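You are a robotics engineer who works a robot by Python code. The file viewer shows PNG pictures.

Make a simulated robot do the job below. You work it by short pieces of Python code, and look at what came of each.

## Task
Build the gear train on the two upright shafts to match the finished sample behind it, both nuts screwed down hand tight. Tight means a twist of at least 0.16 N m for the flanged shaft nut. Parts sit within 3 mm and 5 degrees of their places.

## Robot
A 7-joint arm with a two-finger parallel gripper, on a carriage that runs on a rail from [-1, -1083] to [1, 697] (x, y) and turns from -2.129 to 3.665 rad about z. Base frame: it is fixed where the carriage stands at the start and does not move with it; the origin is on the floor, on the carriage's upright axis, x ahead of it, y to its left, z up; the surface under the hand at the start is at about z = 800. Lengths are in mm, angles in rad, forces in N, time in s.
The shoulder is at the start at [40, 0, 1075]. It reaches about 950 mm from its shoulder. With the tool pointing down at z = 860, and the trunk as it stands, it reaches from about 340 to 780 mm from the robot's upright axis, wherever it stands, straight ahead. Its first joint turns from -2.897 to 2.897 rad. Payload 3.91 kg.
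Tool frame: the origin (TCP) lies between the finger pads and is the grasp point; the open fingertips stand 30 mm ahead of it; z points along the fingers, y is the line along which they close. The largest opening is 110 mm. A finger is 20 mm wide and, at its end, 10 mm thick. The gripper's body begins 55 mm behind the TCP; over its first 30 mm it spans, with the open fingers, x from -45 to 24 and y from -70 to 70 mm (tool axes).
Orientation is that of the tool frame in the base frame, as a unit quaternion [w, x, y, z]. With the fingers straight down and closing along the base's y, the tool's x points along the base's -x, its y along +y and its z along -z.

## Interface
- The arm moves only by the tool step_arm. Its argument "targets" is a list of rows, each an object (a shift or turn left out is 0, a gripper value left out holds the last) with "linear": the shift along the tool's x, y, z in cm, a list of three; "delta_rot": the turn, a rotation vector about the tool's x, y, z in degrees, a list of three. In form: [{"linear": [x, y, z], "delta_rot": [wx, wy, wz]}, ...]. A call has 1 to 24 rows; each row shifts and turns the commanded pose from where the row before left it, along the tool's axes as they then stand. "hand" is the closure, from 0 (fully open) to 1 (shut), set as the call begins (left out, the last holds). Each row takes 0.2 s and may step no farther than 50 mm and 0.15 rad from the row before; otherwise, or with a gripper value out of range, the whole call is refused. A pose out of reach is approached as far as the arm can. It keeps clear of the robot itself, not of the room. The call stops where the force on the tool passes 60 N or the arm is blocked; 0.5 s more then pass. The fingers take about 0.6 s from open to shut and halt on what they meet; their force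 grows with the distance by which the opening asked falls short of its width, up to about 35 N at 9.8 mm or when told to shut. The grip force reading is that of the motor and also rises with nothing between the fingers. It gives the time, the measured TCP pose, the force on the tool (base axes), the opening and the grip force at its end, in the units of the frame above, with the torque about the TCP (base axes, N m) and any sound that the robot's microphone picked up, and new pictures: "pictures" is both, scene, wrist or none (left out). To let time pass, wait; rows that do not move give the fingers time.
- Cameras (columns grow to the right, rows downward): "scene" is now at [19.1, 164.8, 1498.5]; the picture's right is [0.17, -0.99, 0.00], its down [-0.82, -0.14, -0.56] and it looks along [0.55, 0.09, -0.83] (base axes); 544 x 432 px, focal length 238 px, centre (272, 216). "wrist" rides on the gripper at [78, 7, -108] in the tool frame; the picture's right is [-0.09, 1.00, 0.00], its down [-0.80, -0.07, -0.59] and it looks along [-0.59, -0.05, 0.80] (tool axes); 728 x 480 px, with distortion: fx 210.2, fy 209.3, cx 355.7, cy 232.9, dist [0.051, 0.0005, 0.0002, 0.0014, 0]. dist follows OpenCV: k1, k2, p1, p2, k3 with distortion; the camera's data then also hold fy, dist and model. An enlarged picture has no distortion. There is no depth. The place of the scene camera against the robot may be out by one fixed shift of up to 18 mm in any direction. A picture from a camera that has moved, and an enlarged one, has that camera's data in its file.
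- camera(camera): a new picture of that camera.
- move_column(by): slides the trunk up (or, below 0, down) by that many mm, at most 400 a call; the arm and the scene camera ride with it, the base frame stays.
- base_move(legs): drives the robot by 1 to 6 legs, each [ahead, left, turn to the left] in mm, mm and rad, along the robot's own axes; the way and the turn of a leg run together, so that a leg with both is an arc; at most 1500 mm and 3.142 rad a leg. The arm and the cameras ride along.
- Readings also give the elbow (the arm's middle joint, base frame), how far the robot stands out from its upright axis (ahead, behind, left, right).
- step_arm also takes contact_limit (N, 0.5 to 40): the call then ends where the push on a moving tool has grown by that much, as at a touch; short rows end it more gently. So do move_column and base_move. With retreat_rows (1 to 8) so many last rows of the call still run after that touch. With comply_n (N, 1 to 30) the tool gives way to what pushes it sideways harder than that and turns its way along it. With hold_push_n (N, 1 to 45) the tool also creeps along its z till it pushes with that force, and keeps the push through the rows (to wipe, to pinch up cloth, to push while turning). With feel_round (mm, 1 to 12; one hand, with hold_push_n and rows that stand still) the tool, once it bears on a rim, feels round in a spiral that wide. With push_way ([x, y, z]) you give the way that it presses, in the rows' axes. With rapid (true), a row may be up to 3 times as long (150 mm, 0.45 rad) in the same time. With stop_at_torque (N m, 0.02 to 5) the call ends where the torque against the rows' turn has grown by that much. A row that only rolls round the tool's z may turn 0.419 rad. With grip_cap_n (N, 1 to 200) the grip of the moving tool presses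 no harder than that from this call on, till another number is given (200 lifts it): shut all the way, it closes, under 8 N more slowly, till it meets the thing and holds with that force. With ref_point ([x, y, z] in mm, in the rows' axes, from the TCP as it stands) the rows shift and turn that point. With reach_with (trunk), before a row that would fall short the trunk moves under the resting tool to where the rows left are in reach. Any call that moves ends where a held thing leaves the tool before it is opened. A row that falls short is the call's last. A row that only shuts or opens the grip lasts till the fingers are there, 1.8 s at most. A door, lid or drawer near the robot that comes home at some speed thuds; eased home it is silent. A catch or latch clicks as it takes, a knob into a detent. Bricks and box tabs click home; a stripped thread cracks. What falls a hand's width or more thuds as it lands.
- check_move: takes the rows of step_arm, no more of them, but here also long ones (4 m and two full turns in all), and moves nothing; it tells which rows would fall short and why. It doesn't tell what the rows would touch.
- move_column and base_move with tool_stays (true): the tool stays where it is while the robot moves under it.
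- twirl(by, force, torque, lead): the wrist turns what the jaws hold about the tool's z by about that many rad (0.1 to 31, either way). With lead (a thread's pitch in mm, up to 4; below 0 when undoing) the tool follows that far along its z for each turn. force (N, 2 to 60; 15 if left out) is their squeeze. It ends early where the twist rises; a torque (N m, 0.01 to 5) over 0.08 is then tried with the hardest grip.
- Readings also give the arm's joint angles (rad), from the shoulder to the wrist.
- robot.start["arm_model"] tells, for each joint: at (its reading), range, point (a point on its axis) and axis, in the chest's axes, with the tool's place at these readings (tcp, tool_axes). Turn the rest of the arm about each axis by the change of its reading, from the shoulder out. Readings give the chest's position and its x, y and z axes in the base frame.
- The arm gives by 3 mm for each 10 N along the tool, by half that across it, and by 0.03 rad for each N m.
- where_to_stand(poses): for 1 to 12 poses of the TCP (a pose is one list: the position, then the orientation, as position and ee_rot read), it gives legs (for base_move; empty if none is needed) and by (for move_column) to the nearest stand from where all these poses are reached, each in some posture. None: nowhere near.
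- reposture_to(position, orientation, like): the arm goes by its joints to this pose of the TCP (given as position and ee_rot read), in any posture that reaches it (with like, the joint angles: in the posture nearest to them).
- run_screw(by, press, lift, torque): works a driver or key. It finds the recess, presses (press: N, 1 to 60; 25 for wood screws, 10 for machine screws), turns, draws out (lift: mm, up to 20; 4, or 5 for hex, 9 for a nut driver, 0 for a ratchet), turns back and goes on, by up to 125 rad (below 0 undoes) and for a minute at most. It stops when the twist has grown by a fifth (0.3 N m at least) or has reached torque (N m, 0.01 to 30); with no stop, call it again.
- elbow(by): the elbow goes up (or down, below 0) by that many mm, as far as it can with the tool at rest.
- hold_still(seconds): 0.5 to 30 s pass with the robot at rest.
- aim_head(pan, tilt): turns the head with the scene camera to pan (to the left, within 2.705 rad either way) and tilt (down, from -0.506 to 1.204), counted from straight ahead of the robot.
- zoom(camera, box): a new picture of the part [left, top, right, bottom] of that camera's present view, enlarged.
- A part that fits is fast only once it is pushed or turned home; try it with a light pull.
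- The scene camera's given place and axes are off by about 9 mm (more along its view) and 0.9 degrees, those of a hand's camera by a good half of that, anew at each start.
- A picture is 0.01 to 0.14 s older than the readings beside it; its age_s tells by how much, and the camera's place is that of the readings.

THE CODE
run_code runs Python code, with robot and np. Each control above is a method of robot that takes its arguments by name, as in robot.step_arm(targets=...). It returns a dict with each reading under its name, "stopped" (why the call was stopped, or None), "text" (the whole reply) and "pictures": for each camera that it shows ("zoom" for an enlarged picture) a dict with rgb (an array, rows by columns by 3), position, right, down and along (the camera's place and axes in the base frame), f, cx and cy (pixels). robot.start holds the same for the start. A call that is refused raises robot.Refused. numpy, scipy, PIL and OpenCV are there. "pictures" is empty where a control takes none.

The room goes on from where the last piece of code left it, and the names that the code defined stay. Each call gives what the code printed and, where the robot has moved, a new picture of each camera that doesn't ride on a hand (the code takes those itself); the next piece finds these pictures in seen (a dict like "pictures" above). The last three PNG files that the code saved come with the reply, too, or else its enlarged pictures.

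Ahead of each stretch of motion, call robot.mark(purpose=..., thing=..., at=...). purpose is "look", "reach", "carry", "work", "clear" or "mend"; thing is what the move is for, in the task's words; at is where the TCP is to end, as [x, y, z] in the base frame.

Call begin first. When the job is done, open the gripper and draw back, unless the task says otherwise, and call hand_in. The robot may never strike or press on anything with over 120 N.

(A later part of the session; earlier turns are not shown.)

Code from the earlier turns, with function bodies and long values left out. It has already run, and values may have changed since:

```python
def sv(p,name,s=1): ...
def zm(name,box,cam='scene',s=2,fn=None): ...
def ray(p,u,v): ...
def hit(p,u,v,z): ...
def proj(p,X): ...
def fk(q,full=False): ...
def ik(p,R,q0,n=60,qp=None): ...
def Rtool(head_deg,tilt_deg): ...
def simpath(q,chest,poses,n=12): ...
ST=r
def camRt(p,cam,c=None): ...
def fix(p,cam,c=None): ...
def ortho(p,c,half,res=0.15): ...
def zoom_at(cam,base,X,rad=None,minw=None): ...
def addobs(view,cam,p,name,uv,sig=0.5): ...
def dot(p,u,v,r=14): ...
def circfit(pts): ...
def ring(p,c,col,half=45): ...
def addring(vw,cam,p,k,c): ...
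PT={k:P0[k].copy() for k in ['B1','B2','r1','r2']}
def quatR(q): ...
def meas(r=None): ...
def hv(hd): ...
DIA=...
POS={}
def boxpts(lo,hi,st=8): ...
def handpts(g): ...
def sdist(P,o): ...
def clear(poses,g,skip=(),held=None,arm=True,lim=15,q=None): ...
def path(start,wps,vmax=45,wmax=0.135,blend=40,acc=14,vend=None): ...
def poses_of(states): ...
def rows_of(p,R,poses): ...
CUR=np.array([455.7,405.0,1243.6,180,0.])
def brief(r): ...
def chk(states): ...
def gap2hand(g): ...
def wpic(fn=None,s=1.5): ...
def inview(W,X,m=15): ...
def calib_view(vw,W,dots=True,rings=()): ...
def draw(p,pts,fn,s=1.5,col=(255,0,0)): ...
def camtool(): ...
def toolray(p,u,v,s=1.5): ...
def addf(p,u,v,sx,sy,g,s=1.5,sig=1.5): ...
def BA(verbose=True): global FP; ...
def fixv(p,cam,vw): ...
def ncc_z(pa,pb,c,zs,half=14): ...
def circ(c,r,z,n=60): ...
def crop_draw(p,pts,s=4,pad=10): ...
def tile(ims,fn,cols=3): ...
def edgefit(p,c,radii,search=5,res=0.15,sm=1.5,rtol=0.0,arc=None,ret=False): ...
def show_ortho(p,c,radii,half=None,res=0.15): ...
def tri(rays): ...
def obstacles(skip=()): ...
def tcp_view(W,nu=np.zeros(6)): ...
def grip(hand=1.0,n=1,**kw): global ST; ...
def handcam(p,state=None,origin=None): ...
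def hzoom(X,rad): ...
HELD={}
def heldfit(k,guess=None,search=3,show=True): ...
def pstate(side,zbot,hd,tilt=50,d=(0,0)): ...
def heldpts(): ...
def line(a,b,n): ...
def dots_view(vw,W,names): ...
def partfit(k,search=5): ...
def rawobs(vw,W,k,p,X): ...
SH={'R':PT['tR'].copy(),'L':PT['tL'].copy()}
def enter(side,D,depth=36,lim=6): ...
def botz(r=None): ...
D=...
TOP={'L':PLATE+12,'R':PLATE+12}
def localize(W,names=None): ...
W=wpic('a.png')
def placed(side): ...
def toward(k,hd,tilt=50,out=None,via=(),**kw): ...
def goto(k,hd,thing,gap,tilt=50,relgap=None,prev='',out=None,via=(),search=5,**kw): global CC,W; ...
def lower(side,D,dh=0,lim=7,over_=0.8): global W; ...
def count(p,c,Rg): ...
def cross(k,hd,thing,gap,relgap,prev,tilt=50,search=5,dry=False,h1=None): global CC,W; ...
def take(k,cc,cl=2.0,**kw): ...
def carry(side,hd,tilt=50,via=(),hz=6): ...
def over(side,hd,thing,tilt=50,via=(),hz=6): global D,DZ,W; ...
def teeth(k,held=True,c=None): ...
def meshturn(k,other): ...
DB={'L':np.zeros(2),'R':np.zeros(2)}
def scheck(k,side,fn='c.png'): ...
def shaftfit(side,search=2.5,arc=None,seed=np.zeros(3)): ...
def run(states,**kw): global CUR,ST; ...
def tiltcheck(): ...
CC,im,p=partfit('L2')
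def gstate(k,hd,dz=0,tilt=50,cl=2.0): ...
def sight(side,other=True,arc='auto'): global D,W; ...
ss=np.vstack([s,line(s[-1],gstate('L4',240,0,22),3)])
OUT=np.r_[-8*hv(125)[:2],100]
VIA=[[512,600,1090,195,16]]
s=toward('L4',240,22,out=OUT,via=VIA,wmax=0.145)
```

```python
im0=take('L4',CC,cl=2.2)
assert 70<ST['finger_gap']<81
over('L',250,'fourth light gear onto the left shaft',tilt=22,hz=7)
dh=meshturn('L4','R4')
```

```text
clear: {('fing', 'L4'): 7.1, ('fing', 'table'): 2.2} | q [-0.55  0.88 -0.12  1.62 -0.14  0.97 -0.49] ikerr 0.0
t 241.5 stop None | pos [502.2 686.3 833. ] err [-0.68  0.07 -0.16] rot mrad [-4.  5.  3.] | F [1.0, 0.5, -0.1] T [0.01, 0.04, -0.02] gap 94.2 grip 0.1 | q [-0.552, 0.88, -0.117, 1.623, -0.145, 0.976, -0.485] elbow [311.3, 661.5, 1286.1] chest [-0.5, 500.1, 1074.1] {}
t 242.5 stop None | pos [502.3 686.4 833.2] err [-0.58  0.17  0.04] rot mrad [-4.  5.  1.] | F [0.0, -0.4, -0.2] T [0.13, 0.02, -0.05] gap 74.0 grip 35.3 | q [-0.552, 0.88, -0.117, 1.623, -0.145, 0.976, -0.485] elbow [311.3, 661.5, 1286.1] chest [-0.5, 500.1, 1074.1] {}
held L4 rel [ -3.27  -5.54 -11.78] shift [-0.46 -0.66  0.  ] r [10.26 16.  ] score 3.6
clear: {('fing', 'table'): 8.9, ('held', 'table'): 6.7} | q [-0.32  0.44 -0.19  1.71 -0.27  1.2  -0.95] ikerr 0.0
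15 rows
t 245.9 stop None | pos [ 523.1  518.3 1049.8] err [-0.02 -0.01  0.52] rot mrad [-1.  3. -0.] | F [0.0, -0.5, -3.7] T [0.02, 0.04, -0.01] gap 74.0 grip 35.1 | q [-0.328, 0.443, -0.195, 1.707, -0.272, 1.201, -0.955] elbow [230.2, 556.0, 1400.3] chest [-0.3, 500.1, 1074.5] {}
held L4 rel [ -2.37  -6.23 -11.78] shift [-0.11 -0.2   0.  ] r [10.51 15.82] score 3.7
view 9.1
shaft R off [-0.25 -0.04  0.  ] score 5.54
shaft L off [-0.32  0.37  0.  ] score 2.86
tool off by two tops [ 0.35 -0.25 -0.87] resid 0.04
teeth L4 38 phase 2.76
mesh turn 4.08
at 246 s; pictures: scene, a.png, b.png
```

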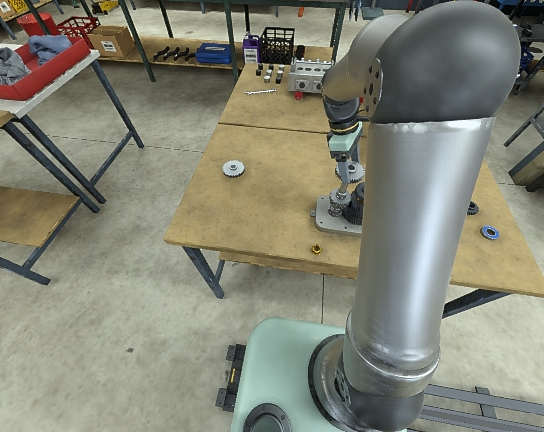

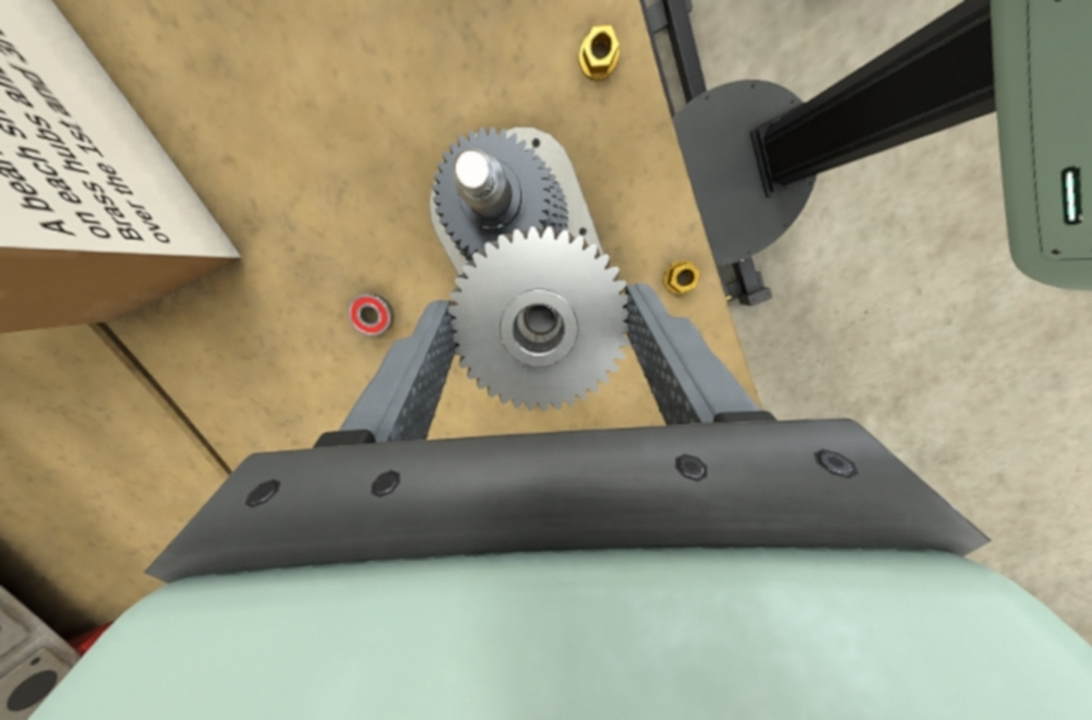

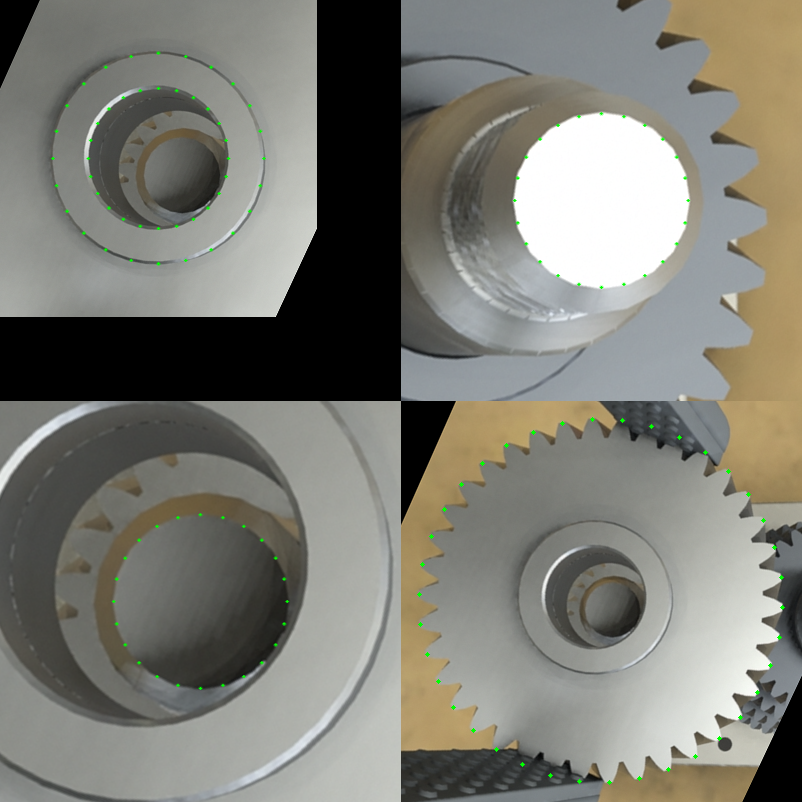

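```python
r=lower('L',D,dh=dh,lim=8,over_=0.4)
assert abs(botz()-TOP['L'])<2.5
placed('L')
DIA['L5']=91
OUT=np.r_[-40*hv(CUR[3])[:2],60]
for hd,tl in [(320,35),(335,30),(335,40),(320,45)]:
    s=toward('L5',hd,tl,out=OUT,wmax=0.145); ss=np.vstack([s,line(s[-1],gstate('L5',hd,0,tl),3)]); print(hd,tl,len(s)); clear(poses_of(ss),104,lim=15); chk(ss)
```

```text
clear: {} | q [-0.33  0.54 -0.19  1.8  -0.3   1.   -0.95] ikerr 0.0
t 249.9 stop None | pos [523.  519.  973.4] err [0.45 0.07 0.76] rot mrad [-4.  2.  2.] | F [0.4, -3.5, 0.2] T [-0.04, 0.01, -0.02] gap 74.0 grip 34.9 | q [-0.323, 0.538, -0.178, 1.798, -0.307, 1.005, -0.942] elbow [256.9, 568.9, 1382.8] chest [-0.5, 499.9, 1074.6] {}
holes 2 tool off [ 1.76 -0.12  4.47] resid 1.02
bottom by reading 939.6 by holes 943.3 seat 939.3
320 35 15
clear: {('fing', 'L4'): 11.8, ('fing', 'L5'): 6.5, ('fing', 'table'): 2.0} | q [-0.73  1.53  0.04  0.29 -0.67  1.29 -1.54] ikerr 0.026
would fall short: row 15 (row 15: the arm is stretched; short by 7.0 mm and 0.0 rad; no clear posture reaches the last pose from here; it does with the tool turned by [0.332, -0.279, 0.297] rad about the base axes; with reach_with the robot looks for a place from which the rows are in reach)
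335 30 16
clear: {('fing', 'L4'): 11.8, ('fing', 'L5'): 6.5, ('fing', 'table'): 2.0} | q [-0.66  1.34  0.1   0.66 -0.69  1.   -1.69] ikerr 0.0
every row is in reach
335 40 16
clear: {('fing', 'L4'): 11.8, ('fing', 'L5'): 6.5, ('fing', 'table'): 2.0} | q [-0.74  1.31  0.01  0.78 -0.84  0.93 -1.49] ikerr 0.0
every row is in reach
320 45 15
clear: {('fing', 'L4'): 11.8, ('fing', 'L5'): 6.5, ('fing', 'table'): 2.0} | q [-0.77  1.65 -0.03  0.12 -0.77  1.36 -1.5 ] ikerr 0.021
would fall short: row 16 (row 16: the arm is stretched; short by 10.0 mm and 0.0 rad; the last pose is in reach with the trunk moved by -50.0 mm; with reach_with the robot looks for a place from which the rows are in reach)
at 250 s; pictures: scene, a.png
```

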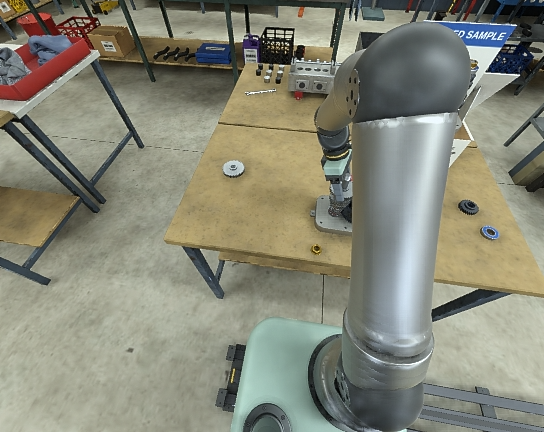

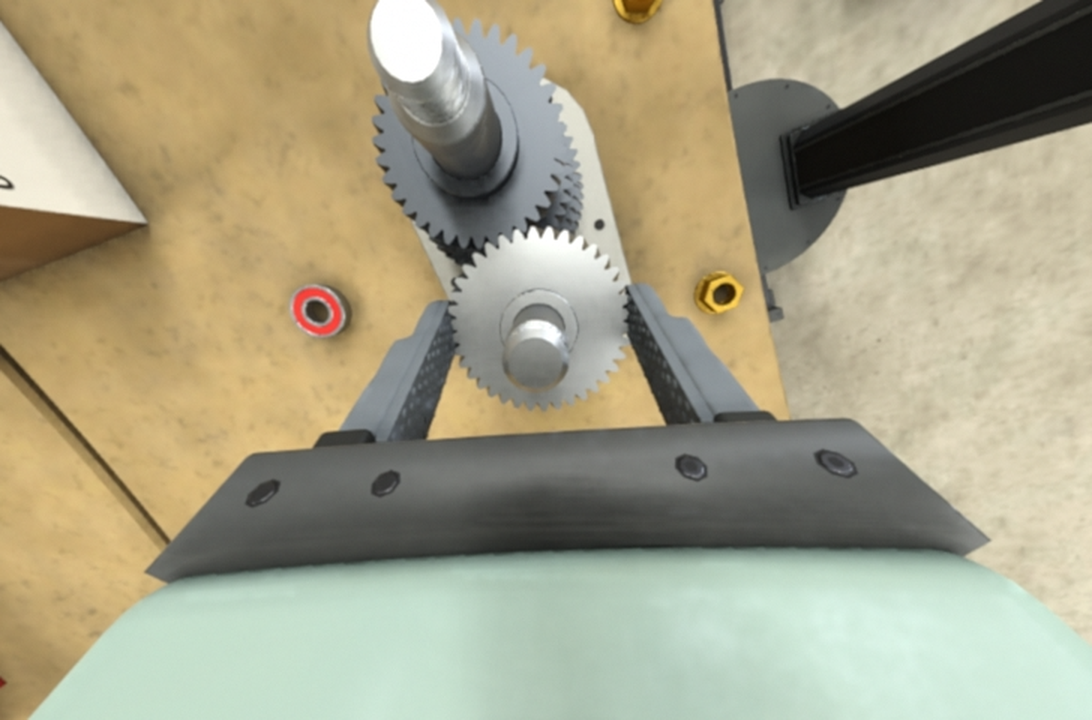

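```python
goto('L5',340,'fifth (largest) light gear',104,tilt=40,prev='fourth light gear on the left shaft',out=OUT,wmax=0.145)
scheck('L4','L');
```

```text
clear: {('fing', 'L5'): 6.5, ('fing', 'table'): 2.0} | q [-0.73  1.27  0.01  0.88 -0.88  0.84 -1.5 ] ikerr 0.0
16 rows
t 250.9 stop None | pos [523.1 519.1 973.5] err [0.55 0.17 0.86] rot mrad [-4.  2.  2.] | F [0.1, 0.0, -0.3] T [-0.02, 0.03, 0.01] gap 103.9 grip 0.0 | q [-0.323, 0.538, -0.178, 1.798, -0.305, 1.005, -0.944] elbow [256.9, 568.9, 1382.8] chest [-0.5, 500.1, 1074.6] {}
t 254.5 stop None | pos [680.6 921.8 858.6] err [-1.07  1.24 -2.21] rot mrad [-4.  1.  3.] | F [-0.3, 0.8, -0.5] T [0.01, 0.0, 0.0] gap 103.9 grip 0.0 | q [-0.719, 1.218, 0.037, 0.897, -0.885, 0.871, -1.531] elbow [315.8, 741.5, 1169.5] chest [-0.4, 500.1, 1074.5] {}
part L5 at [693.39 917.01 821.4 ] shift [1.38 0.22 0.  ] r [10.42 16.01] score 3.6
at 255 s; pictures: scene, a.png, b.png, c.png
```

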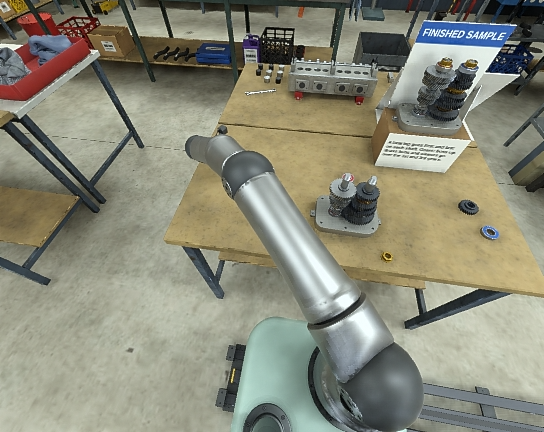

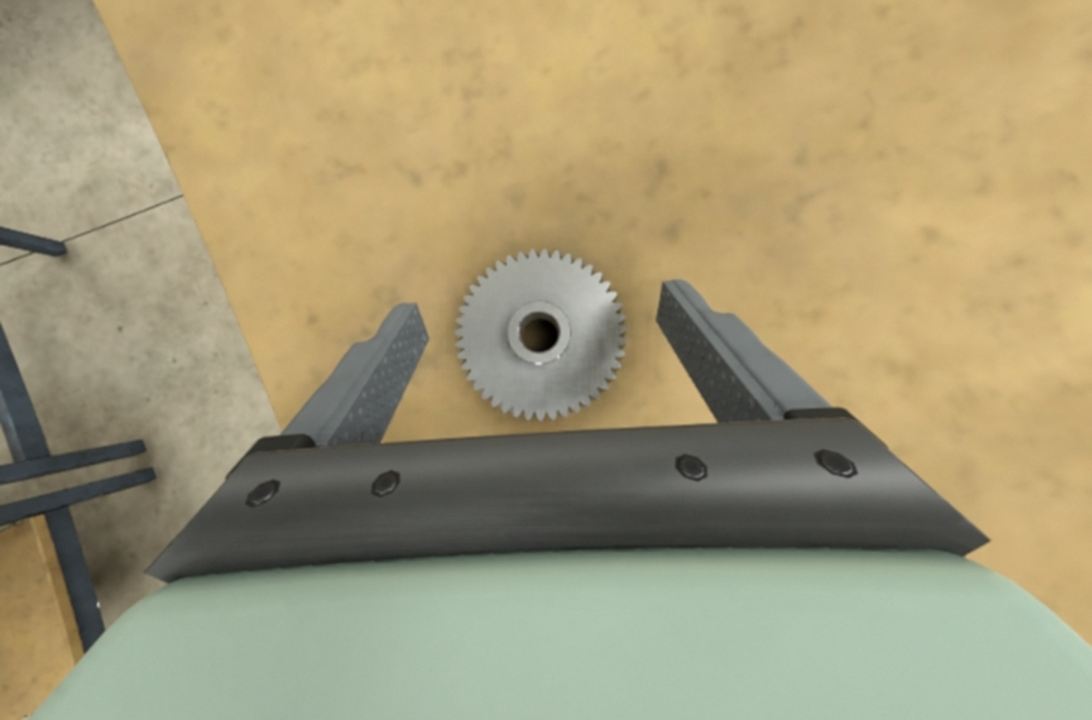

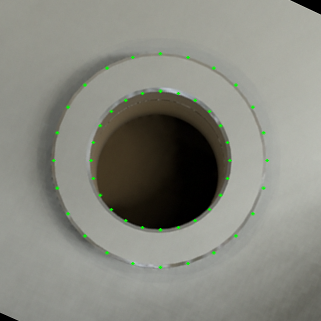

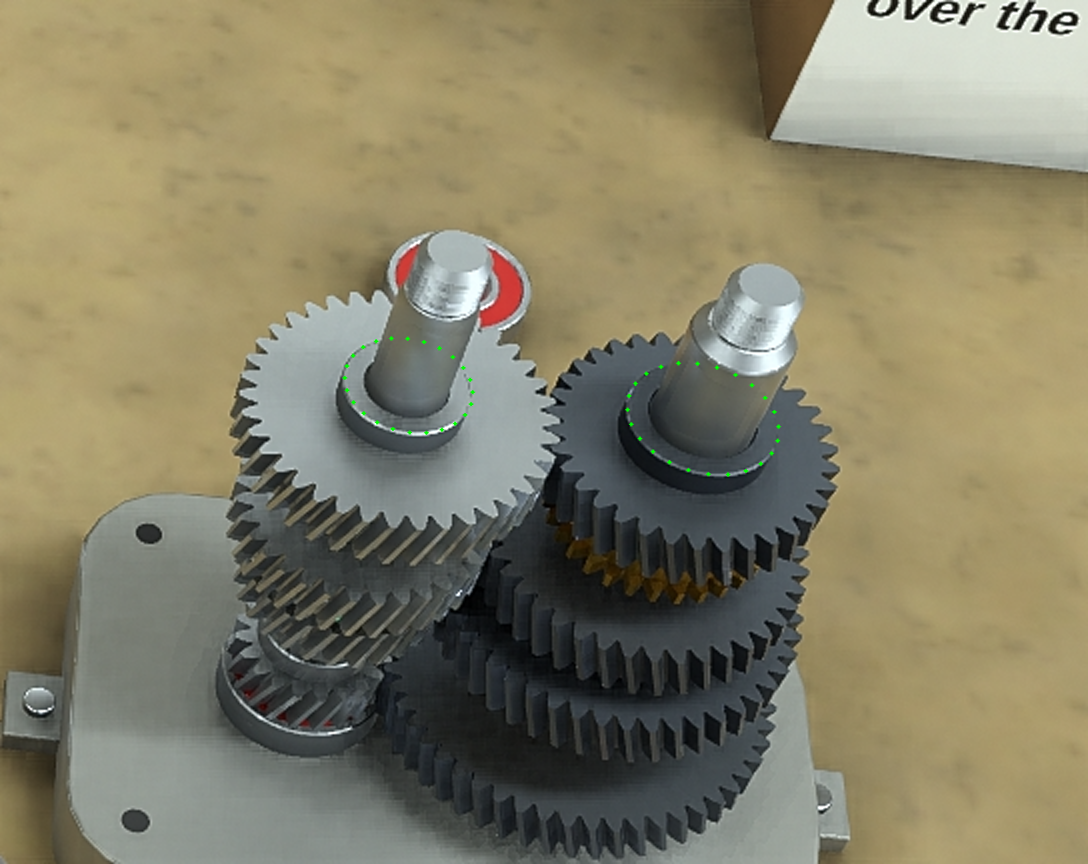

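```python
im0=take('L5',CC,cl=3.2)
assert 80<ST['finger_gap']<92
over('L',265,'fifth light gear onto the left shaft',tilt=40,hz=8)
```

```text
clear: {('fing', 'L5'): 6.5, ('fing', 'table'): 3.2} | q [-0.72  1.27  0.03  0.87 -0.89  0.85 -1.51] ikerr 0.0
t 255.6 stop None | pos [682.7 919.9 830.3] err [-0.35 -0.88 -1.71] rot mrad [-3.  1.  4.] | F [-0.8, 0.2, -0.2] T [0.01, 0.04, 0.03] gap 103.9 grip 0.1 | q [-0.723, 1.272, 0.026, 0.869, -0.894, 0.848, -1.508] elbow [319.4, 750.7, 1148.6] chest [-0.4, 500.1, 1074.5] {}
t 256.9 stop None | pos [682.7 920.  830.6] err [-0.35 -0.78 -1.41] rot mrad [-3.  1.  6.] | F [-0.1, 0.0, -0.5] T [0.1, -0.12, 0.05] gap 84.5 grip 34.7 | q [-0.723, 1.272, 0.026, 0.871, -0.894, 0.846, -1.508] elbow [319.4, 750.7, 1148.6] chest [-0.5, 500.1, 1074.5] {}
held L5 rel [10.13 -4.05 -9.9 ] shift [-0.21 -0.28  0.  ] r [10.52 15.97] score 3.5
clear: {('fing', 'table'): 10.3, ('held', 'table'): 7.8} | q [-0.48  0.49 -0.24  1.74 -0.57  1.24 -0.94] ikerr 0.0
20 rows
t 261.4 stop None | pos [ 522.9  524.5 1047.3] err [ 0.76  1.38 -1.11] rot mrad [-1.  4. -0.] | F [0.2, 0.3, -5.2] T [0.08, -0.02, 0.02] gap 84.5 grip 34.8 | q [-0.506, 0.494, -0.26, 1.745, -0.564, 1.243, -0.951] elbow [230.5, 594.0, 1393.5] chest [-0.3, 500.0, 1074.1] {}
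held L5 rel [ -1.19 -11.06  -9.9 ] shift [ 0.1  -0.23  0.  ] r [10.69 15.89] score 5.0
view 6.3
shaft R off [-0.9  -1.67  0.  ] score 5.85
shaft L off [-0.89 -1.08  0.  ] score 3.18
tool off by two tops [ 0.91  0.93 -1.29] resid 0.01
teeth L5 43 phase -1.9
at 261 s; pictures: scene, a.png, b.png
```

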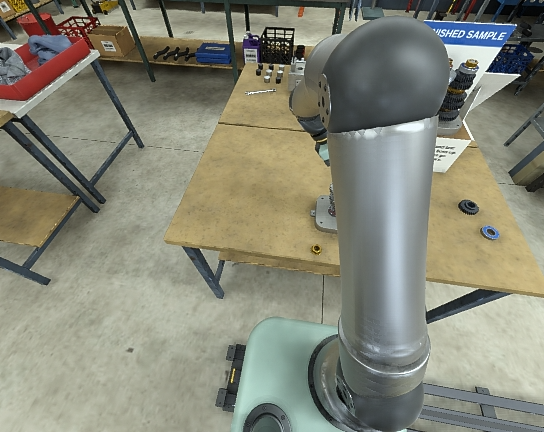

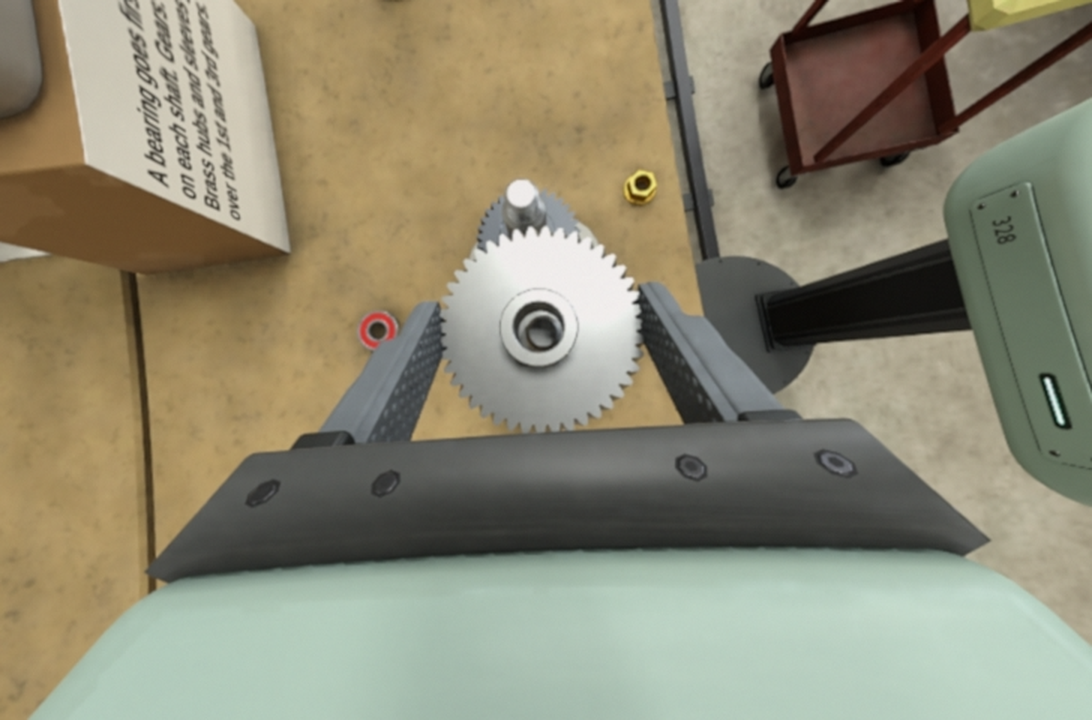

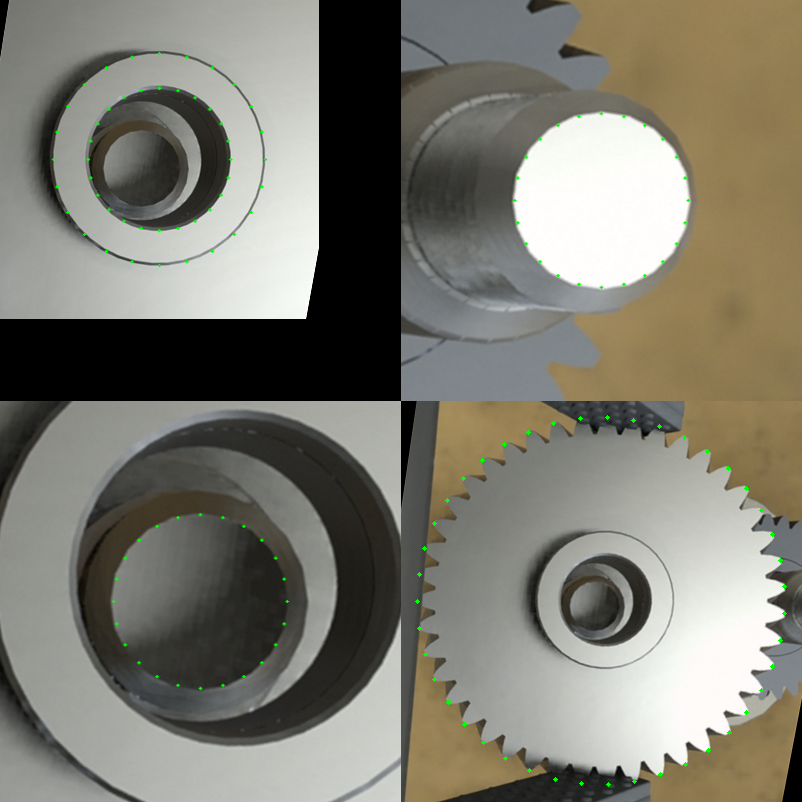

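```python
def lower(side,D,dh=0,lim=7,over_=0.8):
    global W
    hd,tl=CUR[3]+dh,CUR[4]; z=SH[side][2]; seat=TOP[side]
    f=np.clip((z-seat-20)/100,0,1); D2=D*(1-f)+f*(0.4*D+DB[side])
    a=pstate(side,z+2,hd,tl,D); b=pstate(side,seat+3,hd,tl,D2); c=pstate(side,seat-over_,hd,tl,D2)
    n=min(18,max(3,int((a[2]-b[2])/5)))
    st=np.vstack([line(CUR,a,2 if abs(dh)>3 else 1),line(a,b,n),line(b,c,3)])
    clear(poses_of(st),ST['finger_gap']+12,skip=[HELD['k']],lim=10)
    r=run(st,contact_limit=lim); W=wpic('a.png')
    print('bottom by reading',round(botz(),1),'seat',round(seat,1))
    return r
r=lower('L',D,lim=8,over_=0.0)
assert abs(botz()-TOP['L'])<2.5
placed('L')
POS['r1'][:2]=PT['r1'][:2]
OUT=np.r_[-12*hv(CUR[3])[:2],70]
for hd,tl in [(265,20),(290,20),(265,30)]:
    s=toward('r1',hd,tl,out=OUT,via=[[680,490,1055,hd,tl+3]]); ss=np.vstack([s,line(s[-1],gstate('r1',hd,0,tl),3)]); print(hd,tl,len(s)); clear(poses_of(ss),100,lim=30); chk(ss)
```

```text
clear: {('fing', 'L4'): 8.2} | q [-0.5   0.57 -0.26  1.79 -0.57  1.13 -0.88] ikerr 0.0
t 264.2 stop None | pos [521.6 522.8 993. ] err [ 0.3   0.36 -0.17] rot mrad [-1.  2.  2.] | F [0.1, -0.5, -5.3] T [0.06, 0.0, -0.04] gap 84.5 grip 34.5 | q [-0.499, 0.572, -0.253, 1.791, -0.572, 1.136, -0.881] elbow [249.4, 604.0, 1372.3] chest [-0.2, 500.1, 1074.1] {}
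bottom by reading 961.1 seat 961.3
265 20 12
clear: {('fing', 'L5'): 4.1, ('fing', 'L4'): 16.2, ('fing', 'shL'): 21.2, ('fing', 'r1'): 26.5, ('fing', 'table'): 2.0, ('fore', 'shL'): 43.8, ('fore', 'L5'): 48.2} | q [-0.11  1.14 -0.14  1.04 -0.26  1.03 -1.29] ikerr 0.0
every row is in reach
290 20 12
clear: {('fing', 'L5'): 4.1, ('fing', 'L4'): 16.4, ('fing', 'shL'): 21.3, ('body', 'L5'): 24.5, ('fing', 'r1'): 26.5, ('fing', 'table'): 2.0, ('fore', 'shL'): 40.5, ('fore', 'L5'): 40.8} | q [-0.09  1.05 -0.08  1.23 -0.37  0.79 -1.61] ikerr 0.0
every row is in reach
265 30 12
clear: {('fing', 'L5'): 4.1, ('fing', 'L4'): 16.2, ('fing', 'shL'): 21.8, ('fing', 'r1'): 26.5, ('fing', 'table'): 2.0, ('fore', 'shL'): 40.1, ('fore', 'L5'): 41.3} | q [-0.18  1.19 -0.19  0.99 -0.38  1.1  -1.18] ikerr 0.0
every row is in reach
at 264 s; pictures: scene, a.png
```

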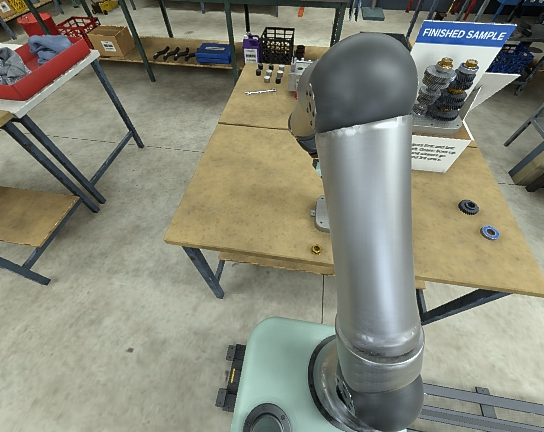

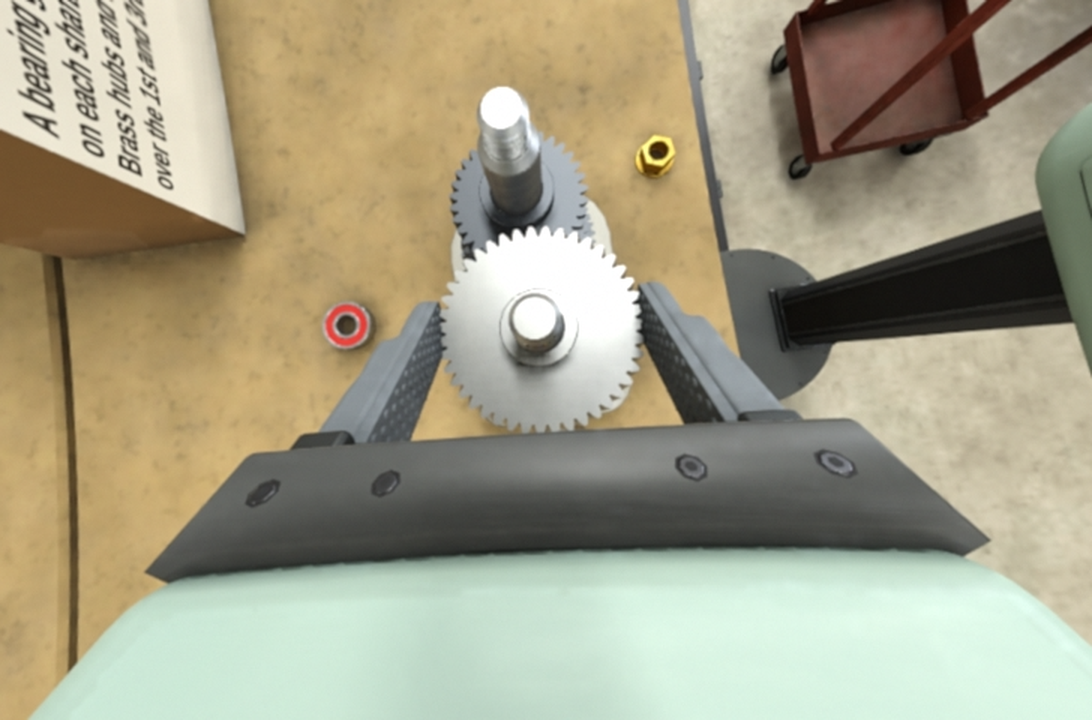

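```python
goto('r1',262,'top red bearing for the left shaft',63,tilt=20,relgap=100,prev='fifth light gear on the left shaft',out=OUT,via=[[680,490,1055,262,23]])
```

```text
clear: {('fing', 'L5'): 4.1, ('fing', 'table'): 2.0} | q [-0.11  1.15 -0.14  1.01 -0.24  1.06 -1.25] ikerr 0.0
12 rows
t 264.6 stop None | pos [521.8 522.7 993.3] err [0.5  0.26 0.13] rot mrad [-3.  3.  0.] | F [-0.6, -0.5, -0.4] T [-0.01, 0.02, -0.01] gap 99.4 grip 0.1 | q [-0.499, 0.572, -0.253, 1.789, -0.572, 1.136, -0.881] elbow [249.4, 604.0, 1372.3] chest [-0.4, 500.0, 1074.2] {}
t 265.9 stop None | pos [ 580.4  519.6 1060.9] err [0.73 1.35 0.7 ] rot mrad [-3.  6. -5.] | F [-0.3, 0.0, -0.5] T [-0.02, 0.0, 0.03] gap 99.4 grip 0.1 | q [-0.389, 0.581, -0.222, 1.51, -0.461, 1.288, -1.089] elbow [261.9, 582.6, 1373.5] chest [-0.9, 500.2, 1074.2] {}
t 267.8 stop None | pos [711.2 460.8 861.2] err [-0.09 -0.5  -1.81] rot mrad [0. 3. 1.] | F [0.0, 0.0, 1.1] T [0.01, 0.0, 0.03] gap 63.4 grip 0.1 | q [-0.101, 1.107, -0.115, 1.019, -0.271, 1.103, -1.253] elbow [394.7, 529.8, 1214.3] chest [-0.6, 500.0, 1074.1] {}
part r1 at [710.3  456.15 811.4 ] shift [-0.27 -0.04  0.  ] r [13.14 20.78] score 5.1
at 268 s; pictures: scene, a.png, b.png
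```

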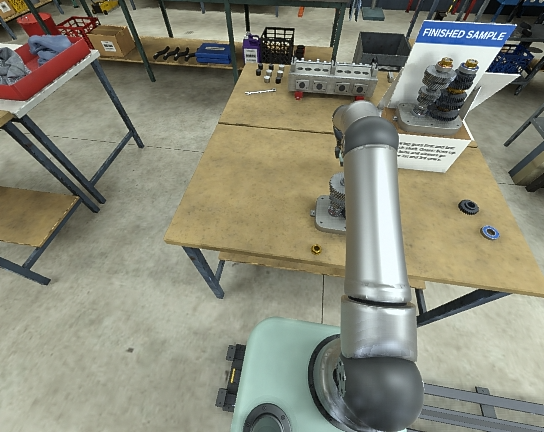

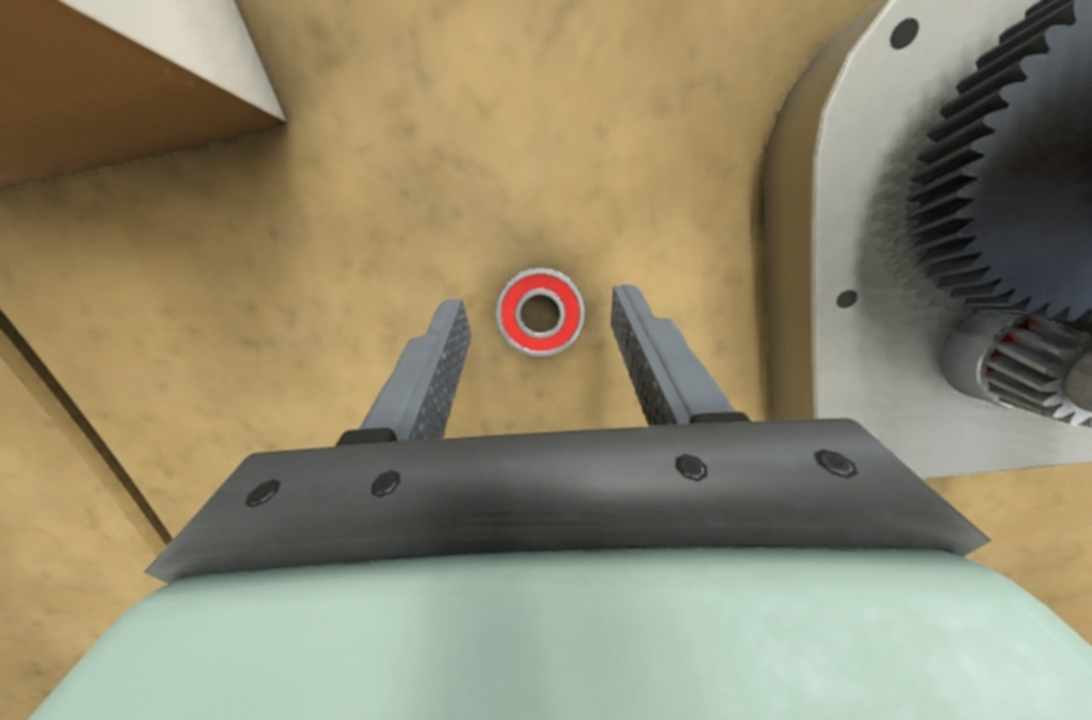

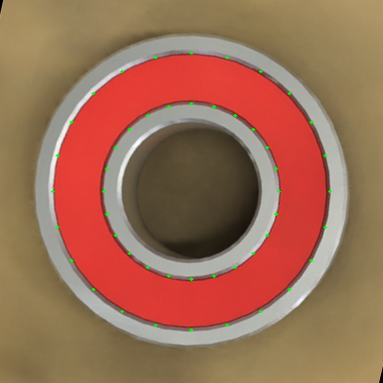

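```python
im0=take('r1',CC,cl=3.0)
assert 43<ST['finger_gap']<48
via=[np.r_[CUR[:2]+[-25,8],1040,255,20]]
over('L',235,'top red bearing onto the left shaft',tilt=20,via=via)
```

```text
clear: {('fing', 'table'): 3.0} | q [-0.1   1.15 -0.12  1.01 -0.27  1.06 -1.24] ikerr 0.0
t 268.9 stop None | pos [709.6 460.2 834.1] err [-1.42 -1.06  0.09] rot mrad [0. 3. 1.] | F [0.9, -0.1, -0.9] T [0.0, 0.0, -0.02] gap 63.4 grip 0.0 | q [-0.101, 1.15, -0.115, 1.016, -0.274, 1.065, -1.239] elbow [399.3, 529.7, 1194.0] chest [-0.6, 500.0, 1074.1] {}
t 269.9 stop None | pos [709.6 460.2 834.2] err [-1.42 -1.06  0.19] rot mrad [0. 3. 1.] | F [-0.5, 0.3, 0.1] T [0.0, -0.03, -0.05] gap 46.1 grip 34.9 | q [-0.101, 1.15, -0.115, 1.016, -0.274, 1.065, -1.239] elbow [399.3, 529.7, 1194.0] chest [-0.5, 500.1, 1074.1] {}
held r1 rel [ -0.83  -5.19 -22.71] shift [-0.12 -0.07  0.  ] r [13.09 20.67] score 5.0
clear: {('fing', 'table'): 13.2, ('held', 'table'): 10.1, ('held', 'shL'): 8.3} | q [-0.28  0.47 -0.19  1.66 -0.19  1.26 -0.78] ikerr 0.0
14 rows
t 273.0 stop None | pos [ 524.2  517.6 1048.7] err [ 0.24  1.07 -0.51] rot mrad [-0. -2.  3.] | F [-0.8, 0.2, -1.5] T [-0.01, -0.01, -0.01] gap 46.1 grip 35.5 | q [-0.297, 0.468, -0.202, 1.662, -0.18, 1.258, -0.782] elbow [236.6, 549.4, 1397.9] chest [-0.4, 500.1, 1074.2] {}
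held r1 rel [ -3.05  -4.27 -22.71] shift [ 0.05 -0.03  0.  ] r [13.09 20.66] score 5.1
view 11.0
shaft R off [ 0.06 -0.96  0.  ] score 5.35
shaft L off [ 0.1 -0.9  0. ] score 2.85
tool off by two tops [-0.06  0.92 -0.13] resid 0.02
at 273 s; pictures: scene, a.png, b.png
```

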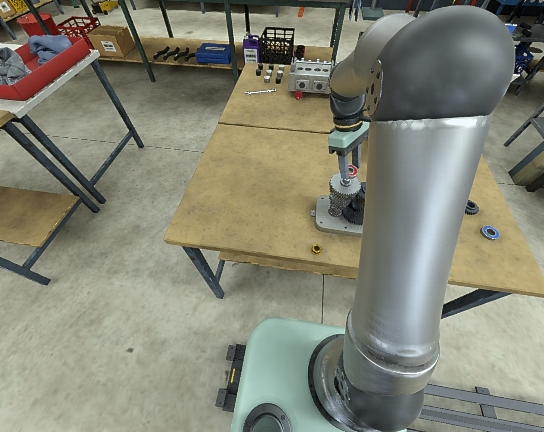

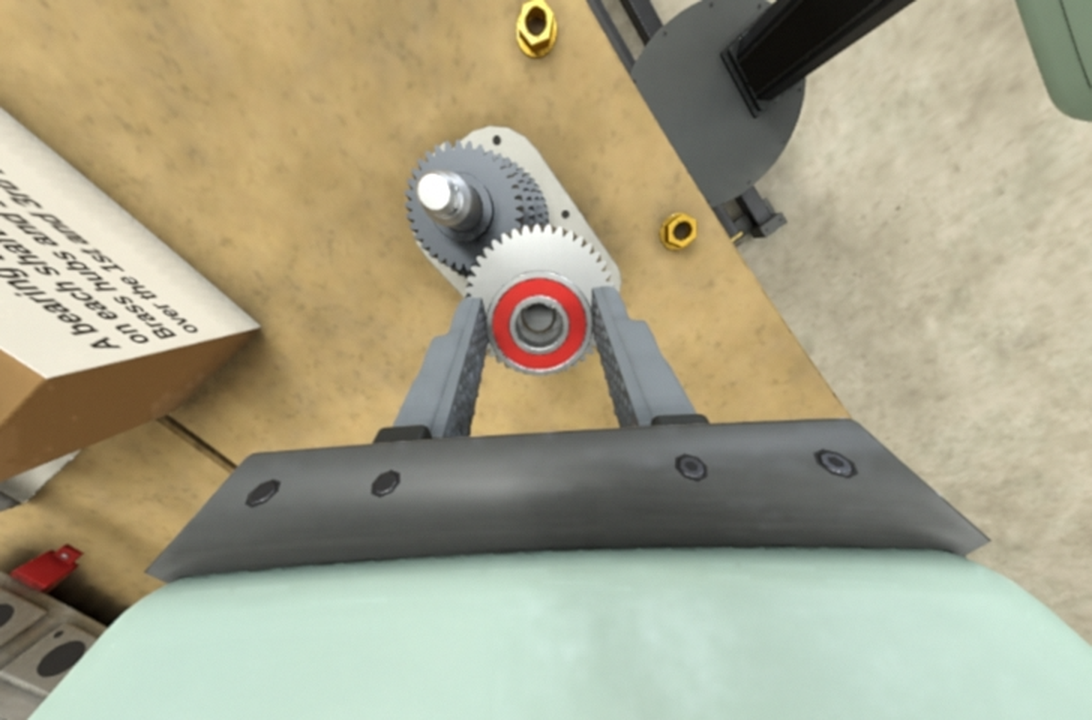

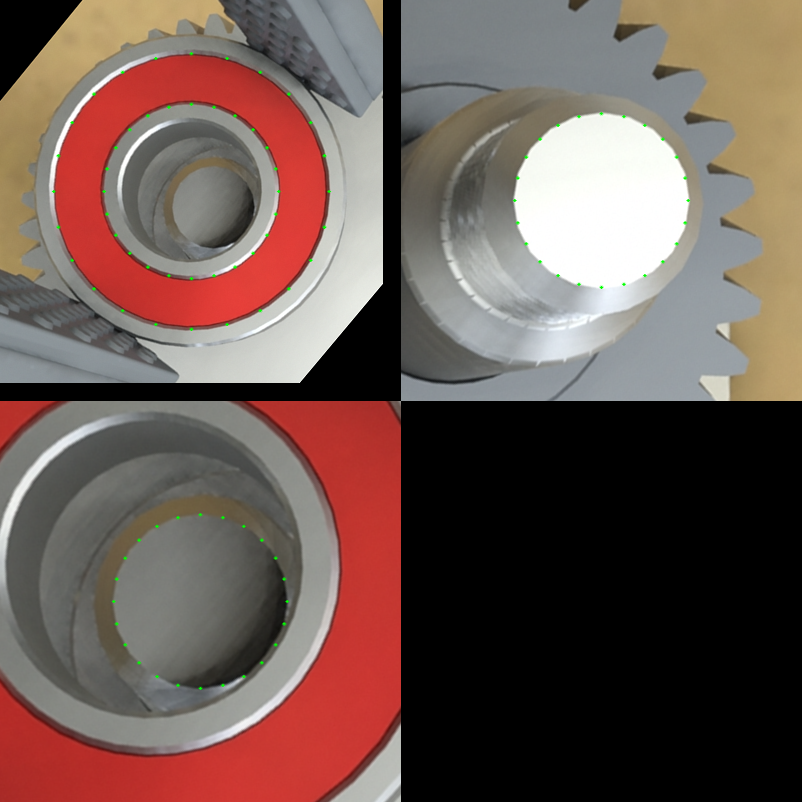

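```python
r=lower('L',D,lim=7,over_=0.5)
assert abs(botz()-TOP['L'])<2.5
placed('L')
DIA['R5']=61
def cross2(k,hd,tilt,thing,gap,relgap,prev,dry=False):
    global W,CC
    a=CUR+[0,0,50,-8,0]; b=np.array([560,400,1085,165,15.])
    s1=path(CUR,[a,b],wmax=0.145,vend=30)
    s2=path(s1[-1],[gstate(k,hd+12,125,tilt-5)+[-15,50,0,0,0],gstate(k,hd,30,tilt)],wmax=0.145,acc=30,vend=14,blend=70)
    print(len(s1),len(s2),'rows'); q=clear(poses_of(s1),relgap,lim=20); ss=np.vstack([s2,[gstate(k,hd,0,tilt)]]); clear(poses_of(ss),gap,q=q,lim=20)
    if dry: chk(np.vstack([s1,ss])); return
    robot.mark(purpose='clear',thing=prev,at=s1[-1][:3].round(0).tolist())
    grip(gap2hand(relgap)); r=run(s1)
    if r['stopped']: return
    robot.mark(purpose='reach',thing=thing,at=gstate(k,hd,0,tilt)[:3].round(0).tolist())
    r=run(s2,**({'hand':gap2hand(gap)} if abs(gap-relgap)>3 else {}))
    if r['stopped']: return
    W=wpic('a.png'); CC,im,p=partfit(k,5); tile([im],'b.png')
for hd,tl in [(40,35),(30,35),(45,25)]: print(hd,tl); cross2('R5',hd,tl,'',76,76,'',dry=True)
```

```text
clear: {('fing', 'L5'): 2.6} | q [-0.29  0.51 -0.2   1.69 -0.18  1.19 -0.77] ikerr 0.0
t 275.0 stop None | pos [ 524.3  515.8 1018.5] err [0.3  0.12 1.03] rot mrad [ 2. -1.  3.] | F [-0.5, 0.3, 1.1] T [0.02, 0.02, 0.0] gap 46.1 grip 35.1 | q [-0.29, 0.504, -0.199, 1.696, -0.178, 1.187, -0.77] elbow [248.5, 553.9, 1384.7] chest [-0.5, 500.1, 1074.3] {}
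bottom by reading 983.8 seat 983.3
40 35
11 18 rows
clear: {('fing', 'r1'): 14.2, ('fing', 'L5'): 13.1} | q [-0.08  0.59 -0.42  1.38  0.22  1.48 -0.1 ] ikerr 0.0
clear: {('fing', 'R5'): 7.5, ('fing', 'table'): 2.0} | q [ 0.77  1.55 -0.48  0.29  1.12  1.4   1.41] ikerr 0.0
every row is in reach
30 35
11 20 rows
clear: {('fing', 'r1'): 14.2, ('fing', 'L5'): 13.1} | q [-0.08  0.59 -0.42  1.38  0.22  1.48 -0.1 ] ikerr 0.0
clear: {('fing', 'R5'): 7.5, ('fing', 'table'): 2.0} | q [ 0.67  1.38 -0.5   0.7   1.2   1.22  1.34] ikerr 0.0
every row is in reach
45 25
11 18 rows
clear: {('fing', 'r1'): 14.2, ('fing', 'L5'): 13.1} | q [-0.08  0.59 -0.42  1.38  0.22  1.48 -0.1 ] ikerr 0.0
clear: {('fing', 'R5'): 7.5, ('fing', 'table'): 2.0} | q [ 0.72  1.52 -0.54  0.31  0.99  1.42  1.4 ] ikerr 0.052
would fall short: row 23, 24 (row 23: the arm is stretched; short by 13.0 mm and 0.017 rad; no clear posture reaches the last pose from here; it does with the tool turned by [0.017, -0.506, -0.157] rad about the base axes; with reach_with the robot looks for a place from which the rows are in reach)
at 275 s; pictures: scene, a.png
```

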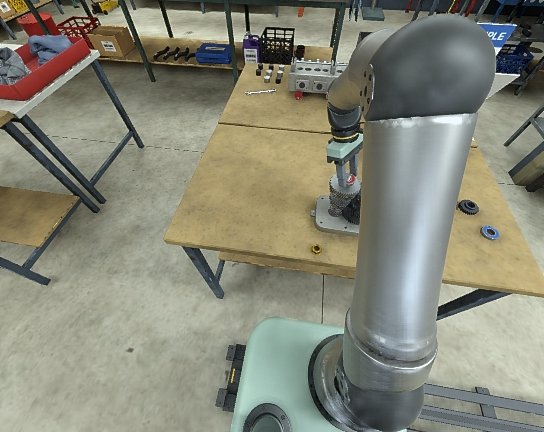

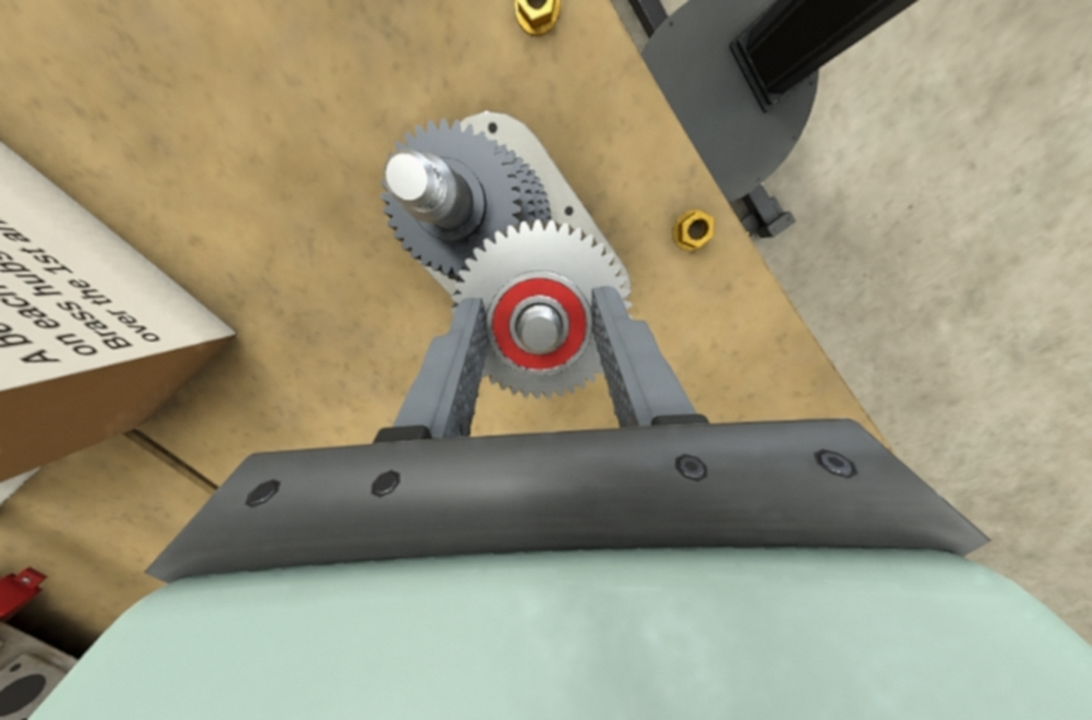

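```python
cross2('R5',27,38,'fifth (smallest) dark gear',76,76,'top red bearing on the left shaft')
scheck('r1','L');
```

```text
11 20 rows
clear: {('fing', 'r1'): 14.2, ('fing', 'L5'): 13.1} | q [-0.08  0.59 -0.42  1.38  0.22  1.48 -0.1 ] ikerr 0.0
clear: {('fing', 'R5'): 7.5, ('fing', 'table'): 2.0} | q [ 0.67  1.35 -0.49  0.78  1.26  1.18  1.31] ikerr 0.0
t 275.6 stop None | pos [ 523.6  517.4 1016.8] err [-0.4   1.72 -0.67] rot mrad [ 2. -1.  3.] | F [-0.7, -0.5, -0.3] T [-0.04, 0.0, -0.05] gap 76.1 grip 0.1 | q [-0.29, 0.506, -0.199, 1.696, -0.178, 1.185, -0.77] elbow [249.1, 552.9, 1384.8] chest [-0.6, 500.1, 1074.2] {}
t 278.2 stop None | pos [ 559.1  399.8 1085.2] err [-0.9 -0.2  0.2] rot mrad [ 1. -1. -3.] | F [0.5, -1.2, 0.7] T [0.03, 0.0, 0.02] gap 76.1 grip 0.1 | q [-0.086, 0.592, -0.438, 1.381, 0.227, 1.487, -0.103] elbow [278.8, 504.6, 1370.5] chest [-0.4, 498.8, 1075.0] {}
t 282.7 stop None | pos [619.9  25.6 862.8] err [-1.31 -0.96  1.6 ] rot mrad [-1. -3. -0.] | F [1.0, 0.4, 0.4] T [0.01, 0.01, -0.02] gap 76.1 grip 0.1 | q [0.672, 1.286, -0.473, 0.817, 1.23, 1.194, 1.318] elbow [323.8, 253.4, 1150.3] chest [-0.5, 498.9, 1075.0] {}
part R5 at [630.7   31.63 821.4 ] shift [0.32 0.39 0.  ] r [13.04 18.25] score 2.6
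at 283 s; pictures: scene, a.png, b.png, c.png
```

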